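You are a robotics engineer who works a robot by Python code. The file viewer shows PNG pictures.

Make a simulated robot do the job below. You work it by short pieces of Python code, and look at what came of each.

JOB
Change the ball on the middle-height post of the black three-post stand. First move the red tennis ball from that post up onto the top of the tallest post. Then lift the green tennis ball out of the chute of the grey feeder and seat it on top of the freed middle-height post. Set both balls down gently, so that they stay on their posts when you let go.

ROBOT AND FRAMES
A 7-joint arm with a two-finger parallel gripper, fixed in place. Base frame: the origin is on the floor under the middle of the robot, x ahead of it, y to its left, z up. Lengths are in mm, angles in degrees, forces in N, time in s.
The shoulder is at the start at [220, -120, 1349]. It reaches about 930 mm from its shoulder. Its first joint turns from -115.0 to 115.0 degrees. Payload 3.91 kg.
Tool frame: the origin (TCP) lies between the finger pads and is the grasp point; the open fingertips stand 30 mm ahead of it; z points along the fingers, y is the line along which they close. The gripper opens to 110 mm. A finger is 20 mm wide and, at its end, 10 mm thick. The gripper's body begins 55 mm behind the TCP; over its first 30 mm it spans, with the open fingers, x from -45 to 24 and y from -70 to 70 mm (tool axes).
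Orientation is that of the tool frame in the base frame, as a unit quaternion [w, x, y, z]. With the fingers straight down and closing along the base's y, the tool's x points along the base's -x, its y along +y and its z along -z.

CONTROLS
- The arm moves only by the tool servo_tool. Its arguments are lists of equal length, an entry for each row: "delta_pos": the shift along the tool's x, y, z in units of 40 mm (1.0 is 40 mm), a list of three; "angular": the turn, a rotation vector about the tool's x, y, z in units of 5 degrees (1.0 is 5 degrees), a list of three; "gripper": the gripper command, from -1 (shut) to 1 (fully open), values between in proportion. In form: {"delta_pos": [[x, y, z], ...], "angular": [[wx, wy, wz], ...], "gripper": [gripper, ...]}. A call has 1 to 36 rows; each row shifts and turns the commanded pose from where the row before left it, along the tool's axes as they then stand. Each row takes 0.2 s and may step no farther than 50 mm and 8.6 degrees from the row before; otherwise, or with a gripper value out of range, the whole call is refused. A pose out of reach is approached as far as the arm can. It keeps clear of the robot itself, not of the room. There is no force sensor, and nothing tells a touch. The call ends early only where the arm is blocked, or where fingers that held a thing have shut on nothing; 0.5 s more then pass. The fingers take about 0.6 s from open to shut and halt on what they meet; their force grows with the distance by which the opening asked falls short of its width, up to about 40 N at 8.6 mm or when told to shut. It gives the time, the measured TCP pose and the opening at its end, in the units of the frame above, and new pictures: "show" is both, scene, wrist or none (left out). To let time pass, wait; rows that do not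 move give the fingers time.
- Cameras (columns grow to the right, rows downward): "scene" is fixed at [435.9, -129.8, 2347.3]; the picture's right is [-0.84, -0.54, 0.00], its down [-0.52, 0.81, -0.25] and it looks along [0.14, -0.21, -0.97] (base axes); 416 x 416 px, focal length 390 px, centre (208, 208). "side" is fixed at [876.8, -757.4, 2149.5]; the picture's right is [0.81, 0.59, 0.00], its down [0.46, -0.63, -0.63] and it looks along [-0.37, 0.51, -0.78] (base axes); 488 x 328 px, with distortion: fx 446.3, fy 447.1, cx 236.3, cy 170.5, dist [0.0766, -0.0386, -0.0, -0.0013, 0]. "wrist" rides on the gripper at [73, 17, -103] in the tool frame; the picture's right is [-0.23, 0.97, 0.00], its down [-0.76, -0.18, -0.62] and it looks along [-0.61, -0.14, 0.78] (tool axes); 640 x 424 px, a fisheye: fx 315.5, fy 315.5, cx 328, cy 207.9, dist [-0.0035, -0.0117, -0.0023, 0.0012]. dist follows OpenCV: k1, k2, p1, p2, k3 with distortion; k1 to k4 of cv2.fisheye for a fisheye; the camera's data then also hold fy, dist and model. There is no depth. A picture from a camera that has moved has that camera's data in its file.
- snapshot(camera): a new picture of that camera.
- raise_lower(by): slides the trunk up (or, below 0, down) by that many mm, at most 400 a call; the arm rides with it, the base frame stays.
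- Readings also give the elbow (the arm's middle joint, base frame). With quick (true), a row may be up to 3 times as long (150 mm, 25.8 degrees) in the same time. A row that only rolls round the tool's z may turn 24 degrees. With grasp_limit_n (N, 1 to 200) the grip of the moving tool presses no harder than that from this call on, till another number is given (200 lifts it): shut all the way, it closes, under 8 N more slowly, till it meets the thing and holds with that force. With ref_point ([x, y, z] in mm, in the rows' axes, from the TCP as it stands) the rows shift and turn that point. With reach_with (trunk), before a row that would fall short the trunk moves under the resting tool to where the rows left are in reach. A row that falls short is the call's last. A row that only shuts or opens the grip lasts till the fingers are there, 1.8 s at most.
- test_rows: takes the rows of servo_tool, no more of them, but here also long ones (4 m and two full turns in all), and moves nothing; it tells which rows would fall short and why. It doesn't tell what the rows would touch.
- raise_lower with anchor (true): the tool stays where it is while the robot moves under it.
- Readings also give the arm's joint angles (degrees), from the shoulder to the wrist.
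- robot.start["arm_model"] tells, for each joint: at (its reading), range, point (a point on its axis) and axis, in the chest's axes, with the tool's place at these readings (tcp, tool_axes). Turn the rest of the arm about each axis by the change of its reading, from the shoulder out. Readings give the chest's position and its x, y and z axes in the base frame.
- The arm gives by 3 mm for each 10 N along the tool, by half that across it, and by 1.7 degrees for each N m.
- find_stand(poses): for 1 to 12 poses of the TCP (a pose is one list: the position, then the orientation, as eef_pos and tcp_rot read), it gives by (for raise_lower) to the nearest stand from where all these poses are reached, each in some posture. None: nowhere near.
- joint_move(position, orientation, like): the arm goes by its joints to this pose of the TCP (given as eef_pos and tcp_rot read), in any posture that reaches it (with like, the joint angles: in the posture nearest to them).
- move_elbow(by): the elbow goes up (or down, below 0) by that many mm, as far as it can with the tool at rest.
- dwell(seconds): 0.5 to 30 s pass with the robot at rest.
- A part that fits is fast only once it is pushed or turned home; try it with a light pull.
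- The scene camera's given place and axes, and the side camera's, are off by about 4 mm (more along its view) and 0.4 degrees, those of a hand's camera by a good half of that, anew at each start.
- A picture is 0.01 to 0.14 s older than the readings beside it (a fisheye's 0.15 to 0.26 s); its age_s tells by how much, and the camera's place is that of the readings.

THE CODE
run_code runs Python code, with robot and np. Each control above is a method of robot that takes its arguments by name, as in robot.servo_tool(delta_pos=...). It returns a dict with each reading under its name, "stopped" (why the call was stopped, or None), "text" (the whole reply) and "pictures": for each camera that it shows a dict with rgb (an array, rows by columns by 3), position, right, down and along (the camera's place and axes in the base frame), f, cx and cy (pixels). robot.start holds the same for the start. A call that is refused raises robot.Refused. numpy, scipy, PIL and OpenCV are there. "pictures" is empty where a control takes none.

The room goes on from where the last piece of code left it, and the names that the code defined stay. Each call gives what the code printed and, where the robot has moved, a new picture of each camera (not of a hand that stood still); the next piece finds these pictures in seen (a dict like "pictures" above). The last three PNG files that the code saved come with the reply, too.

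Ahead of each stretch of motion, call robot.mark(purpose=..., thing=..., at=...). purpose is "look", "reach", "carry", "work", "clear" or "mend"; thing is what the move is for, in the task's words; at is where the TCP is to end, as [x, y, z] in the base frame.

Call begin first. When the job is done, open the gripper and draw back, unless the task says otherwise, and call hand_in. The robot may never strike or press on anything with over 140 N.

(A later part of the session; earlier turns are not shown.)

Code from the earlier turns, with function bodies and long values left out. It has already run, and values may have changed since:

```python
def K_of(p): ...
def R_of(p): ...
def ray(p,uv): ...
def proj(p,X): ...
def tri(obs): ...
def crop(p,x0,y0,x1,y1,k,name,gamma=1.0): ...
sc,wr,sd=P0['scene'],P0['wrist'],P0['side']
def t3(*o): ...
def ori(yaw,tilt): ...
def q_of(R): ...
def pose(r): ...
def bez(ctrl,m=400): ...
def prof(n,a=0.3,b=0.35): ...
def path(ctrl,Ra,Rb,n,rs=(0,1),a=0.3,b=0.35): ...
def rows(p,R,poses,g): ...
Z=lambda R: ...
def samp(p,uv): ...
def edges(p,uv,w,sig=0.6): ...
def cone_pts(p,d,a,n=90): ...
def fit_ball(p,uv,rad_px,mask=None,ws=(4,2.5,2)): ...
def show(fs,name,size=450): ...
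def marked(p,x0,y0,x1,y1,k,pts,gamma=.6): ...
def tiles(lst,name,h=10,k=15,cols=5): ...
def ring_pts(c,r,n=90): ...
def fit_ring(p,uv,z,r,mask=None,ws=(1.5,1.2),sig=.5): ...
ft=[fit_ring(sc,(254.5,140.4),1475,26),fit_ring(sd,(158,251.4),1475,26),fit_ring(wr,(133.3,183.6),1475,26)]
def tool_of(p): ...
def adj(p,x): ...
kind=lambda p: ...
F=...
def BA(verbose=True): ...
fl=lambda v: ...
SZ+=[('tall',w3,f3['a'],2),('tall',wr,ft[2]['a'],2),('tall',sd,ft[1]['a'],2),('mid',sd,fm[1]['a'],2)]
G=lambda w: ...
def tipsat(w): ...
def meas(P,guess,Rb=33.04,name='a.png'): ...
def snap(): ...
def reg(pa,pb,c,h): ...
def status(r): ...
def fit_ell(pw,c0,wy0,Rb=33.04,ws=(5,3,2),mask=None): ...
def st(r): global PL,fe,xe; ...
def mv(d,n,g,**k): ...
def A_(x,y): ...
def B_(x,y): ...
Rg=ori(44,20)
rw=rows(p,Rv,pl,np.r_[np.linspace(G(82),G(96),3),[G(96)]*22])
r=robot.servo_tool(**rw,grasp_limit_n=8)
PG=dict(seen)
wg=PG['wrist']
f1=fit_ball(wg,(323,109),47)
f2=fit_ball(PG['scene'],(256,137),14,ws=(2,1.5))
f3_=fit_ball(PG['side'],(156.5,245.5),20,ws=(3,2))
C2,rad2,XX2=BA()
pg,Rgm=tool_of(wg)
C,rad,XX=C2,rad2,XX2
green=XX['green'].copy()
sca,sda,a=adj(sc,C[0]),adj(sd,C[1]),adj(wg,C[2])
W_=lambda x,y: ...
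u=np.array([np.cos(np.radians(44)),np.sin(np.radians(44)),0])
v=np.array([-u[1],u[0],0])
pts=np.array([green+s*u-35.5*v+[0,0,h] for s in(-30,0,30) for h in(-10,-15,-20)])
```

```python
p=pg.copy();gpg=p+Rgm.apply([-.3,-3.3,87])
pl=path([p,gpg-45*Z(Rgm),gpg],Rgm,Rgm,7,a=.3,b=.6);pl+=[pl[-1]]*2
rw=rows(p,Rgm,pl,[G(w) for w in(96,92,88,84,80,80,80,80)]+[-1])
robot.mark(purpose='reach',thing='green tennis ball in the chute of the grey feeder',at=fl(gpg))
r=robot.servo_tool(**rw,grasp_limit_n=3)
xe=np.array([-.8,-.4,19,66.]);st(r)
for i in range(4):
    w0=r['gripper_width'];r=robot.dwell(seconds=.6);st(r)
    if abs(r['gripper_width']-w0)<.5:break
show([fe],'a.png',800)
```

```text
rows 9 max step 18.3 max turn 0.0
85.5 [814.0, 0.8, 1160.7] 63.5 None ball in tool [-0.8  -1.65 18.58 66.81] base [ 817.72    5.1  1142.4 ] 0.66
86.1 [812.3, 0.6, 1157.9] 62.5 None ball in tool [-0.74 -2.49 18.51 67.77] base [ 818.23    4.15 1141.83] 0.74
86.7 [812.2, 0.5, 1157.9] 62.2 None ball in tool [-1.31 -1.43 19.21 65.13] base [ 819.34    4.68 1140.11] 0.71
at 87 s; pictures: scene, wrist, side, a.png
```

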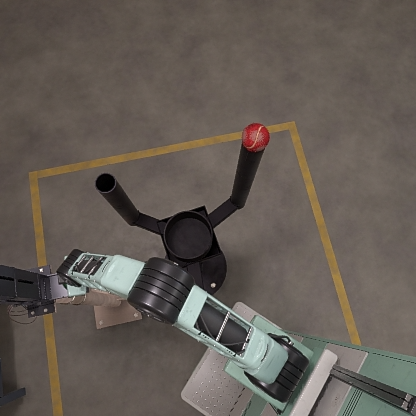

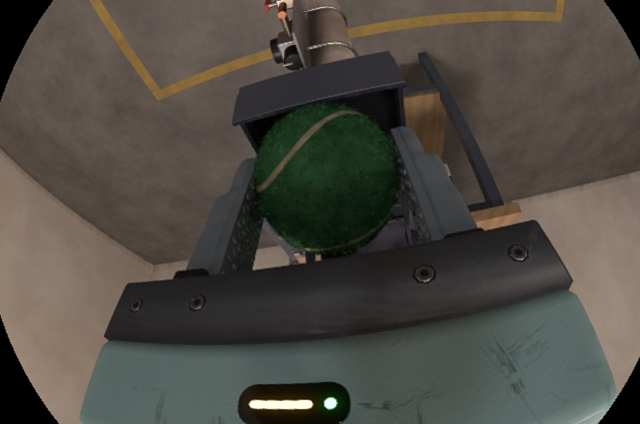

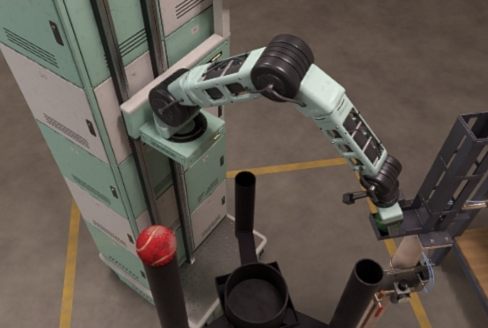

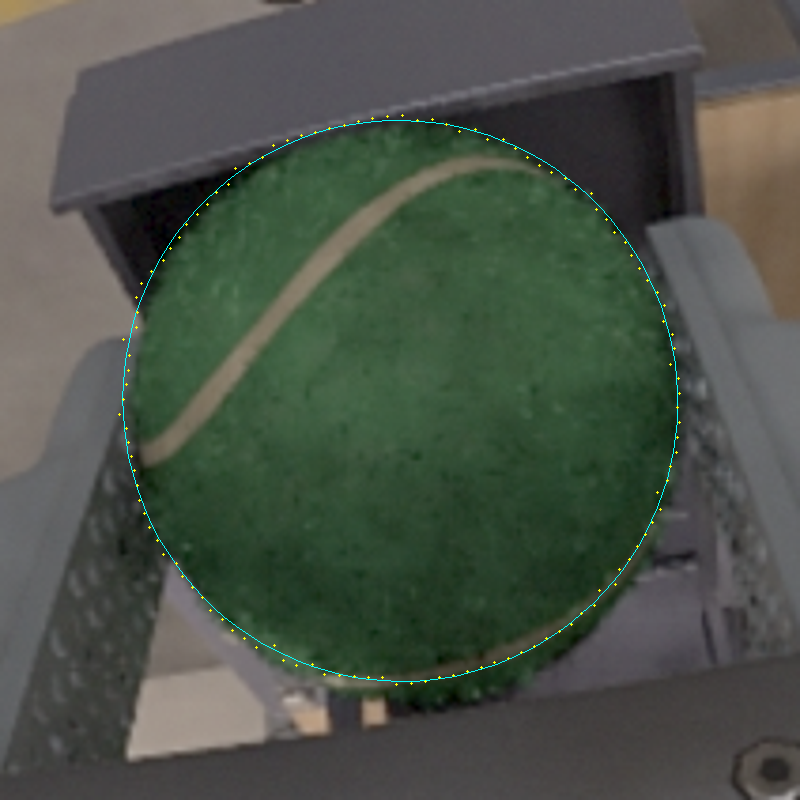

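```python
print(r['text'])
PG2=PL
Rm=ori(5,20);offg=np.array([-1.5,-.4,16])
mid=XX['mid'].copy()
p,R=pose(r);p=(p+tool_of(PL['wrist'])[0])/2
hov=mid+[0,0,19+42]-Rm.apply(offg)
pl=path([p,p+[0,0,120],p+[-15,-35,250],hov+[-25,110,50],hov+[0,0,45],hov],R,Rm,19,rs=(.15,.9))
rw=rows(p,R,pl,-1)
print(np.array([x for x,_ in pl]));t=robot.test_rows(**rw)['text'];print(t)
if t.startswith('every row'):
    robot.mark(purpose='carry',thing='green tennis ball to the top of the middle-height post',at=fl(hov-[0,0,42]))
    r=robot.servo_tool(**rw);print(hov,r['text'])
```

```text
t: 86.7
eef_pos: [812.2, 0.5, 1157.9]
tcp_rot: [0.159, -0.37, 0.913, 0.066]
gripper_width: 62.2
joint angles: [1.9, 46.6, 13.7, 94.3, 5.6, 24.3, -42.7]
elbow: [520.3, -121.2, 1584.4]
trunk travel left (down, up): [-924.0, 66.0]
chest position: [222.2, -1.1, 1347.8]
chest axes: [[1.0, 0.0, -0.0012], [0.0, 1.0, 0.0004], [0.0012, -0.0004, 1.0]]
rows 19 max step 31.9 max turn 3.6
[[ 812.49    0.38 1162.2 ]
 [ 812.39    0.1  1175.01]
 [ 812.03   -1.08 1195.25]
 [ 811.35   -4.09 1221.28]
 [ 810.45   -9.89 1250.87]
 [ 809.62  -19.06 1281.34]
 [ 809.13  -31.65 1310.63]
 [ 809.22  -47.83 1338.1 ]
 [ 810.04  -67.55 1363.13]
 [ 811.71  -90.54 1385.14]
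 [ 814.28 -116.36 1403.65]
 [ 817.74 -144.46 1418.3 ]
 [ 822.04 -174.25 1428.73]
 [ 826.9  -204.04 1434.29]
 [ 831.84 -231.43 1434.57]
 [ 836.22 -253.84 1429.47]
 [ 839.22 -268.15 1419.69]
 [ 840.23 -272.78 1409.84]
 [ 840.31 -273.1  1406.1 ]]
every row is in reach
[ 840.31 -273.1  1406.1 ] t: 91.0
eef_pos: [839.1, -272.5, 1406.3]
tcp_rot: [0.175, -0.042, 0.984, 0.009]
gripper_width: 57.5
joint angles: [15.8, 31.8, -0.5, 73.4, 8.9, 56.2, -24.8]
elbow: [442.7, -184.7, 1650.2]
joints allow a turn about the tool's z of: [220.0, -180.0]
trunk travel left (down, up): [-924.0, 66.0]
chest position: [222.1, -1.5, 1347.8]
chest axes: [[1.0, -0.0001, -0.0011], [0.0001, 1.0, 0.0007], [0.0011, -0.0007, 1.0]]
at 91 s; pictures: scene, wrist, side
```

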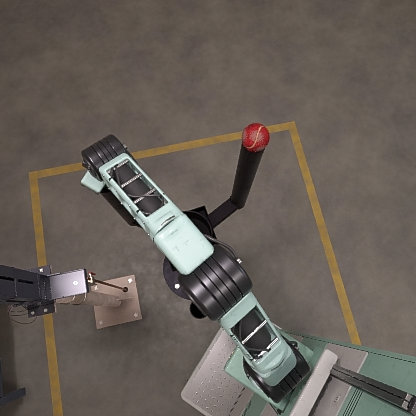

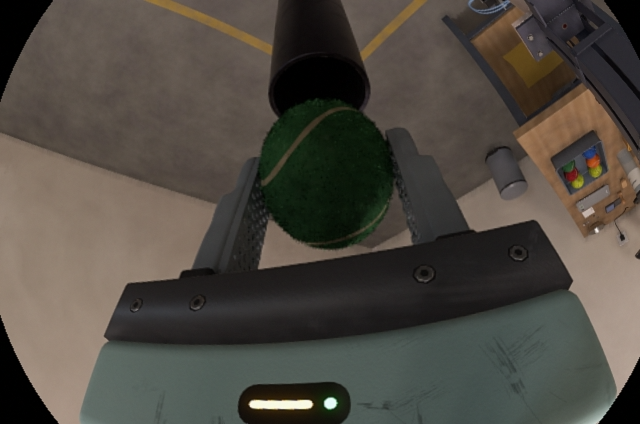

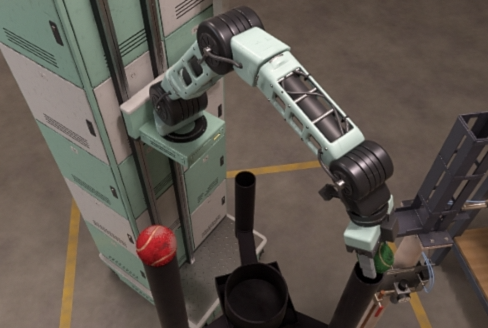

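```python
PH=dict(seen);rh=r;wh=PH['wrist'];a=adj(wh,C[2])
fe=fit_ell(wh,[-1,-.4,18],57.5,ws=(3,2,1.5),mask=lambda E:(E[:,1]<150)|(E[:,1]>205));xe=fe['x']
fr_=fit_ring(a,proj(a,mid),mid[2],26.3,mask=lambda E:E[:,1]<104,ws=(3,2,1.5))
c=a['position']+(fr_['c']-a['position'])*rad[2]/fr_['r']
print(xe,fe['X'],fe['mad']);print(fr_['c'],fr_['r'],fr_['mad'],c)
show([fe,fr_],'a.png',700)
```

```text
[-0.05 -0.31 17.59 58.28] [ 844.83 -271.67 1389.65] 0.21135489878615993
[ 846.97 -273.13 1330.58] 27.696265283087758 0.12066491574976368 [ 841.42 -272.64 1337.79]
at 91 s; pictures: a.png
```

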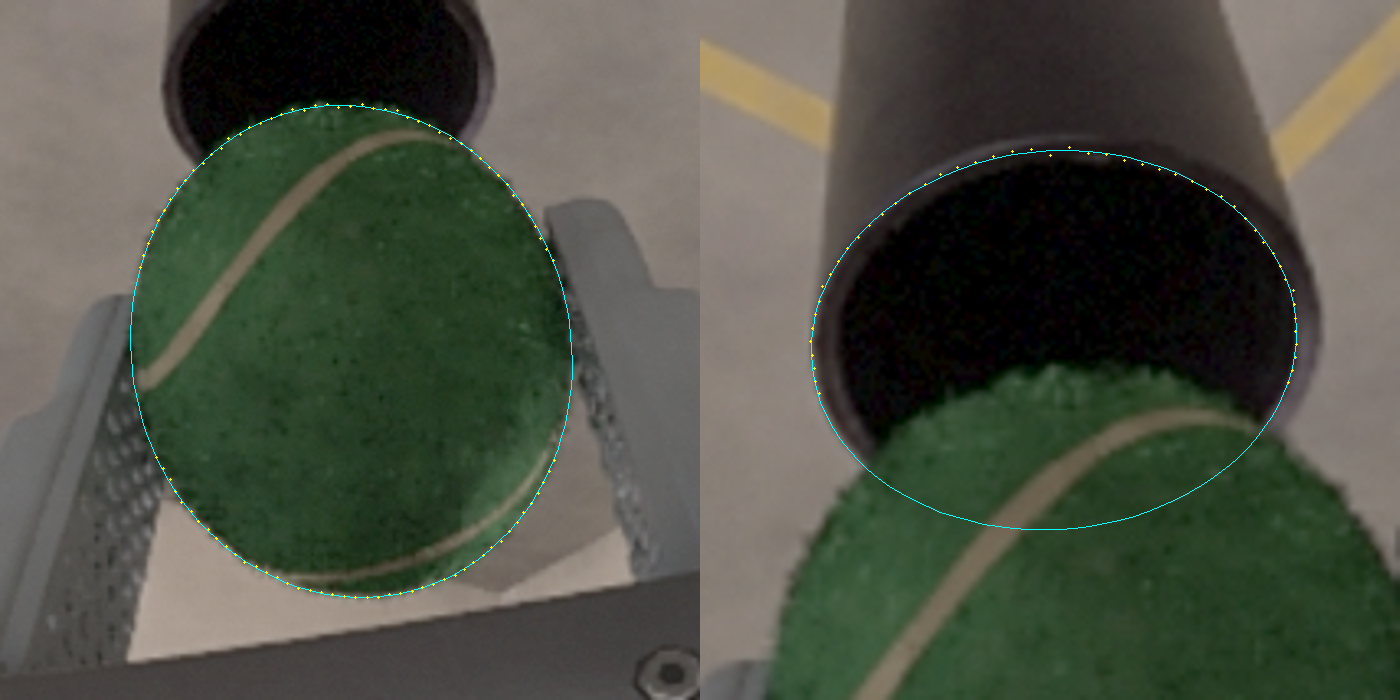

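```python
a2=dict(a);a2['rgb']=np.minimum(a['rgb'],22)*10
fr_=fit_ring(a2,proj(a,mid+[0,1,0]),mid[2],26.3,mask=lambda E:E[:,1]<102,ws=(2,1.5,1.2))
c=a['position']+(fr_['c']-a['position'])*rad[2]/fr_['r']
print(fr_['c'],fr_['r'],fr_['mad'],c);fr_['p']=a
show([fr_],'a.png',700)
```

```text
[ 846.71 -271.58 1330.58] 26.19231018927627 0.10367752215764625 [ 847.24 -271.62 1329.88]
at 91 s; pictures: a.png
```

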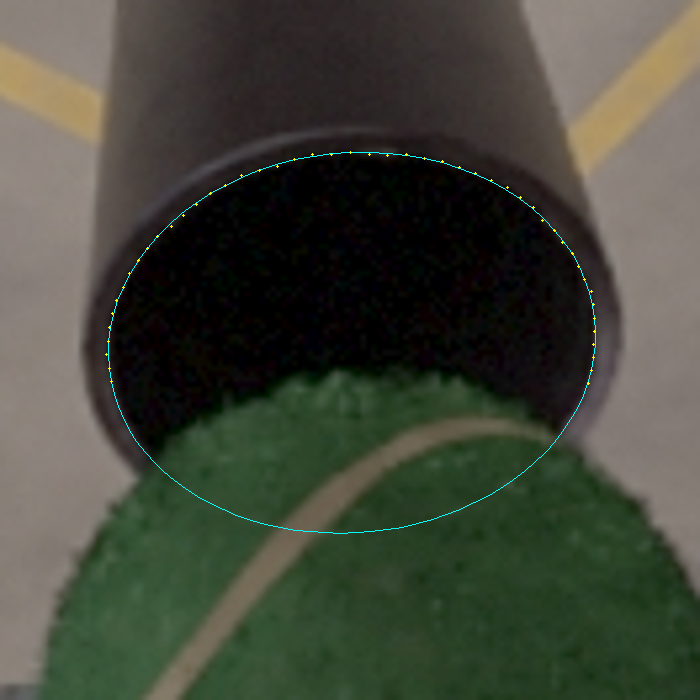

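```python
p,R=pose(rh)
tg=p+[1.6,0,-41.3]
pl=path([p,tg+[0,0,20],tg],R,R,7,a=.25,b=.7)
robot.mark(purpose='carry',thing='green tennis ball to the top of the middle-height post',at=fl(tg))
r=robot.servo_tool(**rows(p,R,pl,-1),grasp_limit_n=1.5);print(tg,r['text'])
PI=snap();fe=fit_ell(PI['wrist'],xe[:3],xe[3],ws=(3,2,1.5),mask=lambda E:(E[:,1]<150)|(E[:,1]>205));print(fe['x'],fe['X'],fe['mad'])
show([fe],'a.png',800)
```

```text
rows 7 max step 8.8 max turn 0.0
[ 840.7 -272.5 1365. ] t: 92.7
eef_pos: [842.9, -272.1, 1366.0]
tcp_rot: [0.174, -0.042, 0.984, 0.008]
gripper_width: 57.5
joint angles: [16.0, 33.6, -0.1, 77.3, 9.3, 50.5, -25.7]
elbow: [454.5, -183.8, 1645.4]
joints allow a turn about the tool's z of: [220.0, -190.0]
trunk travel left (down, up): [-924.0, 66.0]
chest position: [222.1, -1.5, 1347.8]
chest axes: [[1.0, 0.0, -0.0011], [0.0, 1.0, 0.0007], [0.0011, -0.0007, 1.0]]
[-0.34 -0.32 17.91 58.76] [ 847.77 -271.79 1349.82] 0.251779035987445
at 93 s; pictures: scene, wrist, side, a.png
```

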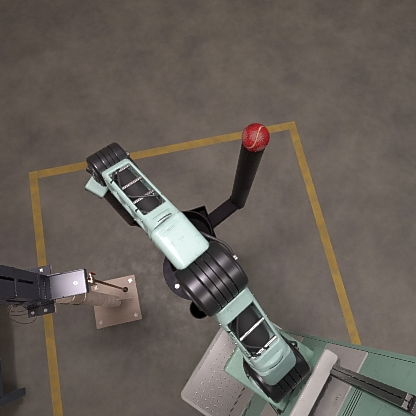

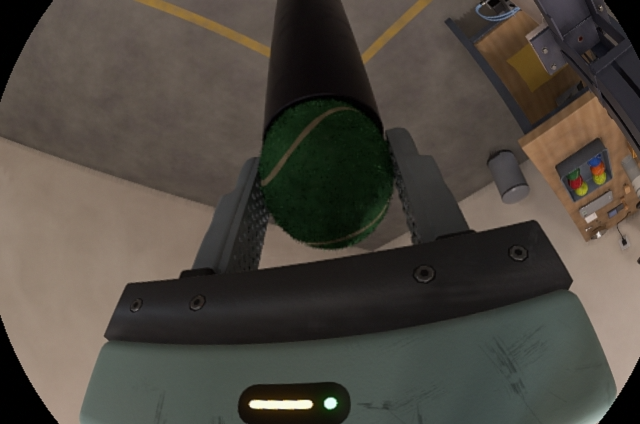

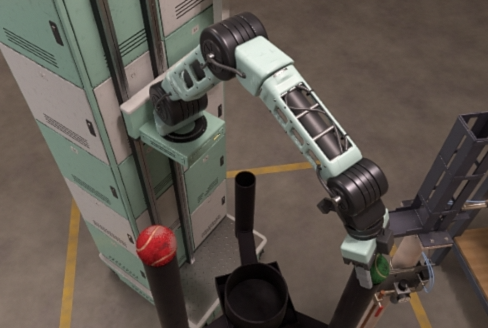

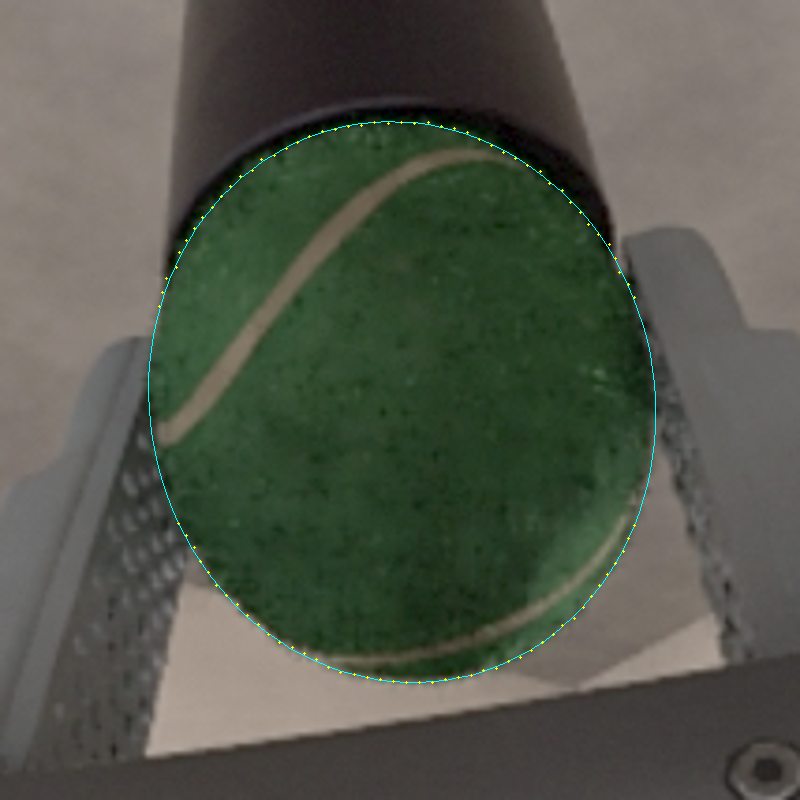

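```python
p,R=pose(r)
end=p-110*Z(R)+[-50,0,50]
robot.mark(purpose='clear',thing='green tennis ball on the middle-height post',at=fl(end))
r=mv([0,0,0],4,G(95));print(r['t'],r['gripper_width'],r['stopped'])
if r['gripper_width']>76:
    pl=path([p,p-100*Z(R),end],R,R,9,a=.4,b=.4)
    r=robot.servo_tool(**rows(p,R,pl,1),grasp_limit_n=15);print(r['text'])
```

```text
94.1 95.8 None
rows 9 max step 27.7 max turn 0.0
t: 96.4
eef_pos: [751.6, -274.1, 1521.0]
tcp_rot: [0.174, -0.042, 0.984, 0.009]
gripper_width: 109.8
joint angles: [18.6, 16.9, -0.7, 77.6, 9.1, 67.4, -26.3]
elbow: [357.1, -167.2, 1702.6]
joints allow a turn about the tool's z of: [210.0, -150.0]
trunk travel left (down, up): [-924.0, 66.0]
chest position: [221.9, -1.4, 1347.9]
chest axes: [[1.0, 0.0, -0.0009], [0.0, 1.0, 0.0007], [0.0009, -0.0007, 1.0]]
at 96 s; pictures: scene, wrist, side
```

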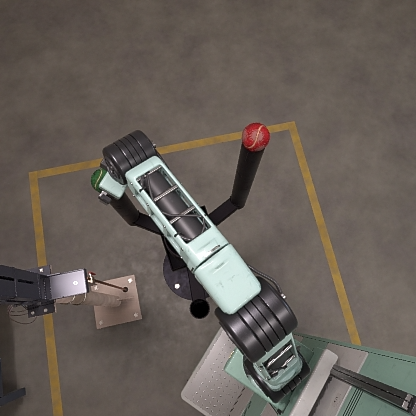

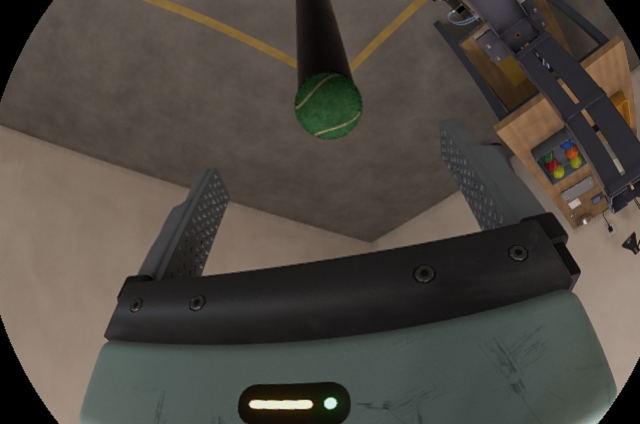

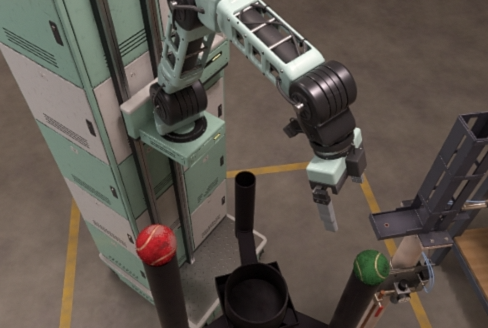

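```python
r=robot.dwell(seconds=4);PE=snap()
meas(PE,np.array([847.3,-272.9,1348]))
f2=fit_ball(PE['scene'],(256,137),14,ws=(2,1.5));f3_=fit_ball(PE['side'],(156.5,245.5),20,ws=(3,2))
print('red',tri([(sca,f2['uv']),(sda,f3_['uv'])])[0],'rims',XX['tall'],XX['mid'])
crop(PE['side'],110,190,430,328,4,'b.png',.7)
```

```text
by size [ 847.95 -270.14 1349.77] by two views [ 847.76 -271.12 1348.58] [array([-1.1, -0.8]), array([ 0.6, -0.3])] 0.20284834221229606 0.19139500004838347
red [ 550.   -533.07 1495.17] rims [ 550.2  -533.44 1475.27] [ 847.2  -272.9  1330.58]
at 100 s; pictures: scene, wrist, side, a.png, b.png
```

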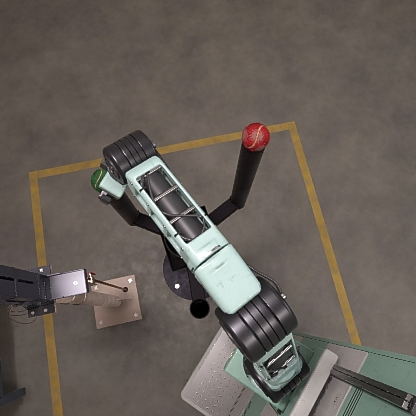

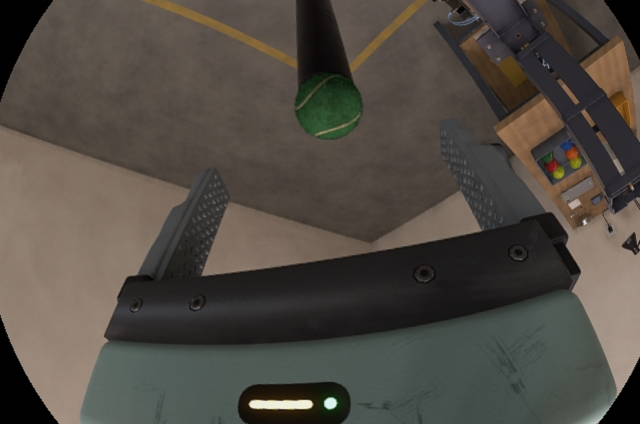

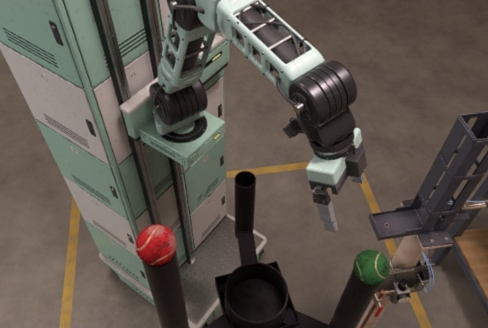

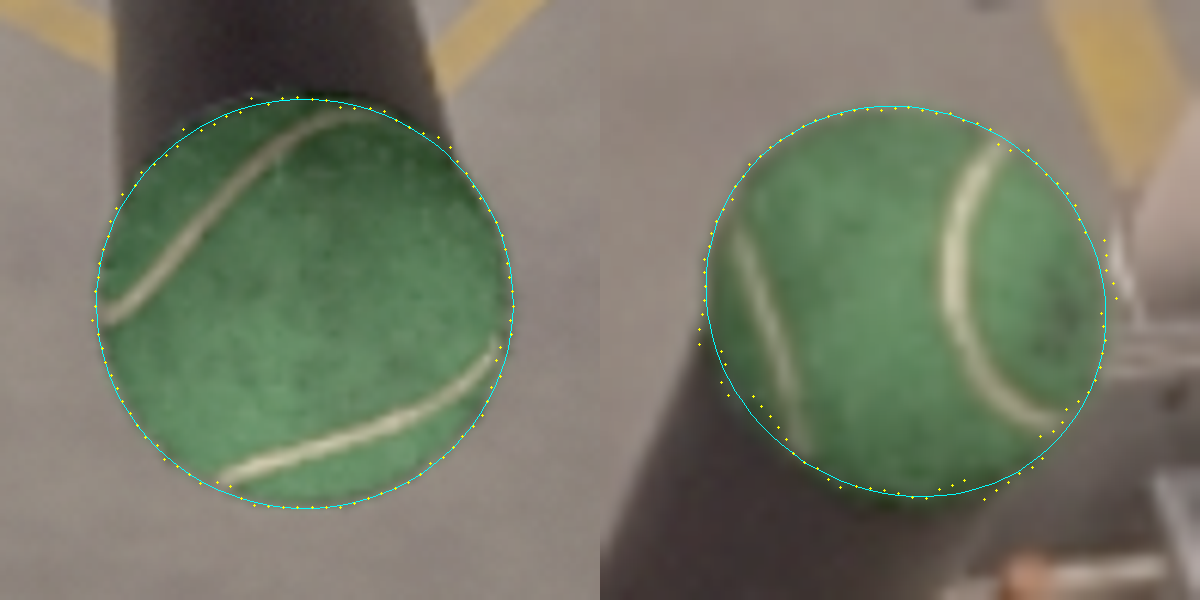

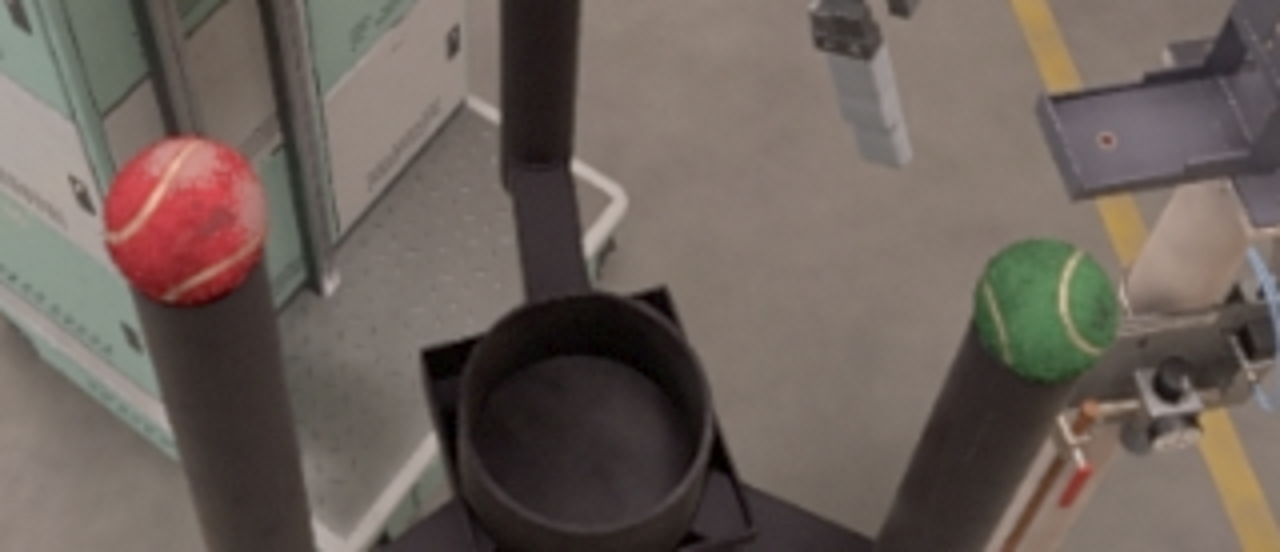

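Request:
hand_in()

```text
Handed in.
```

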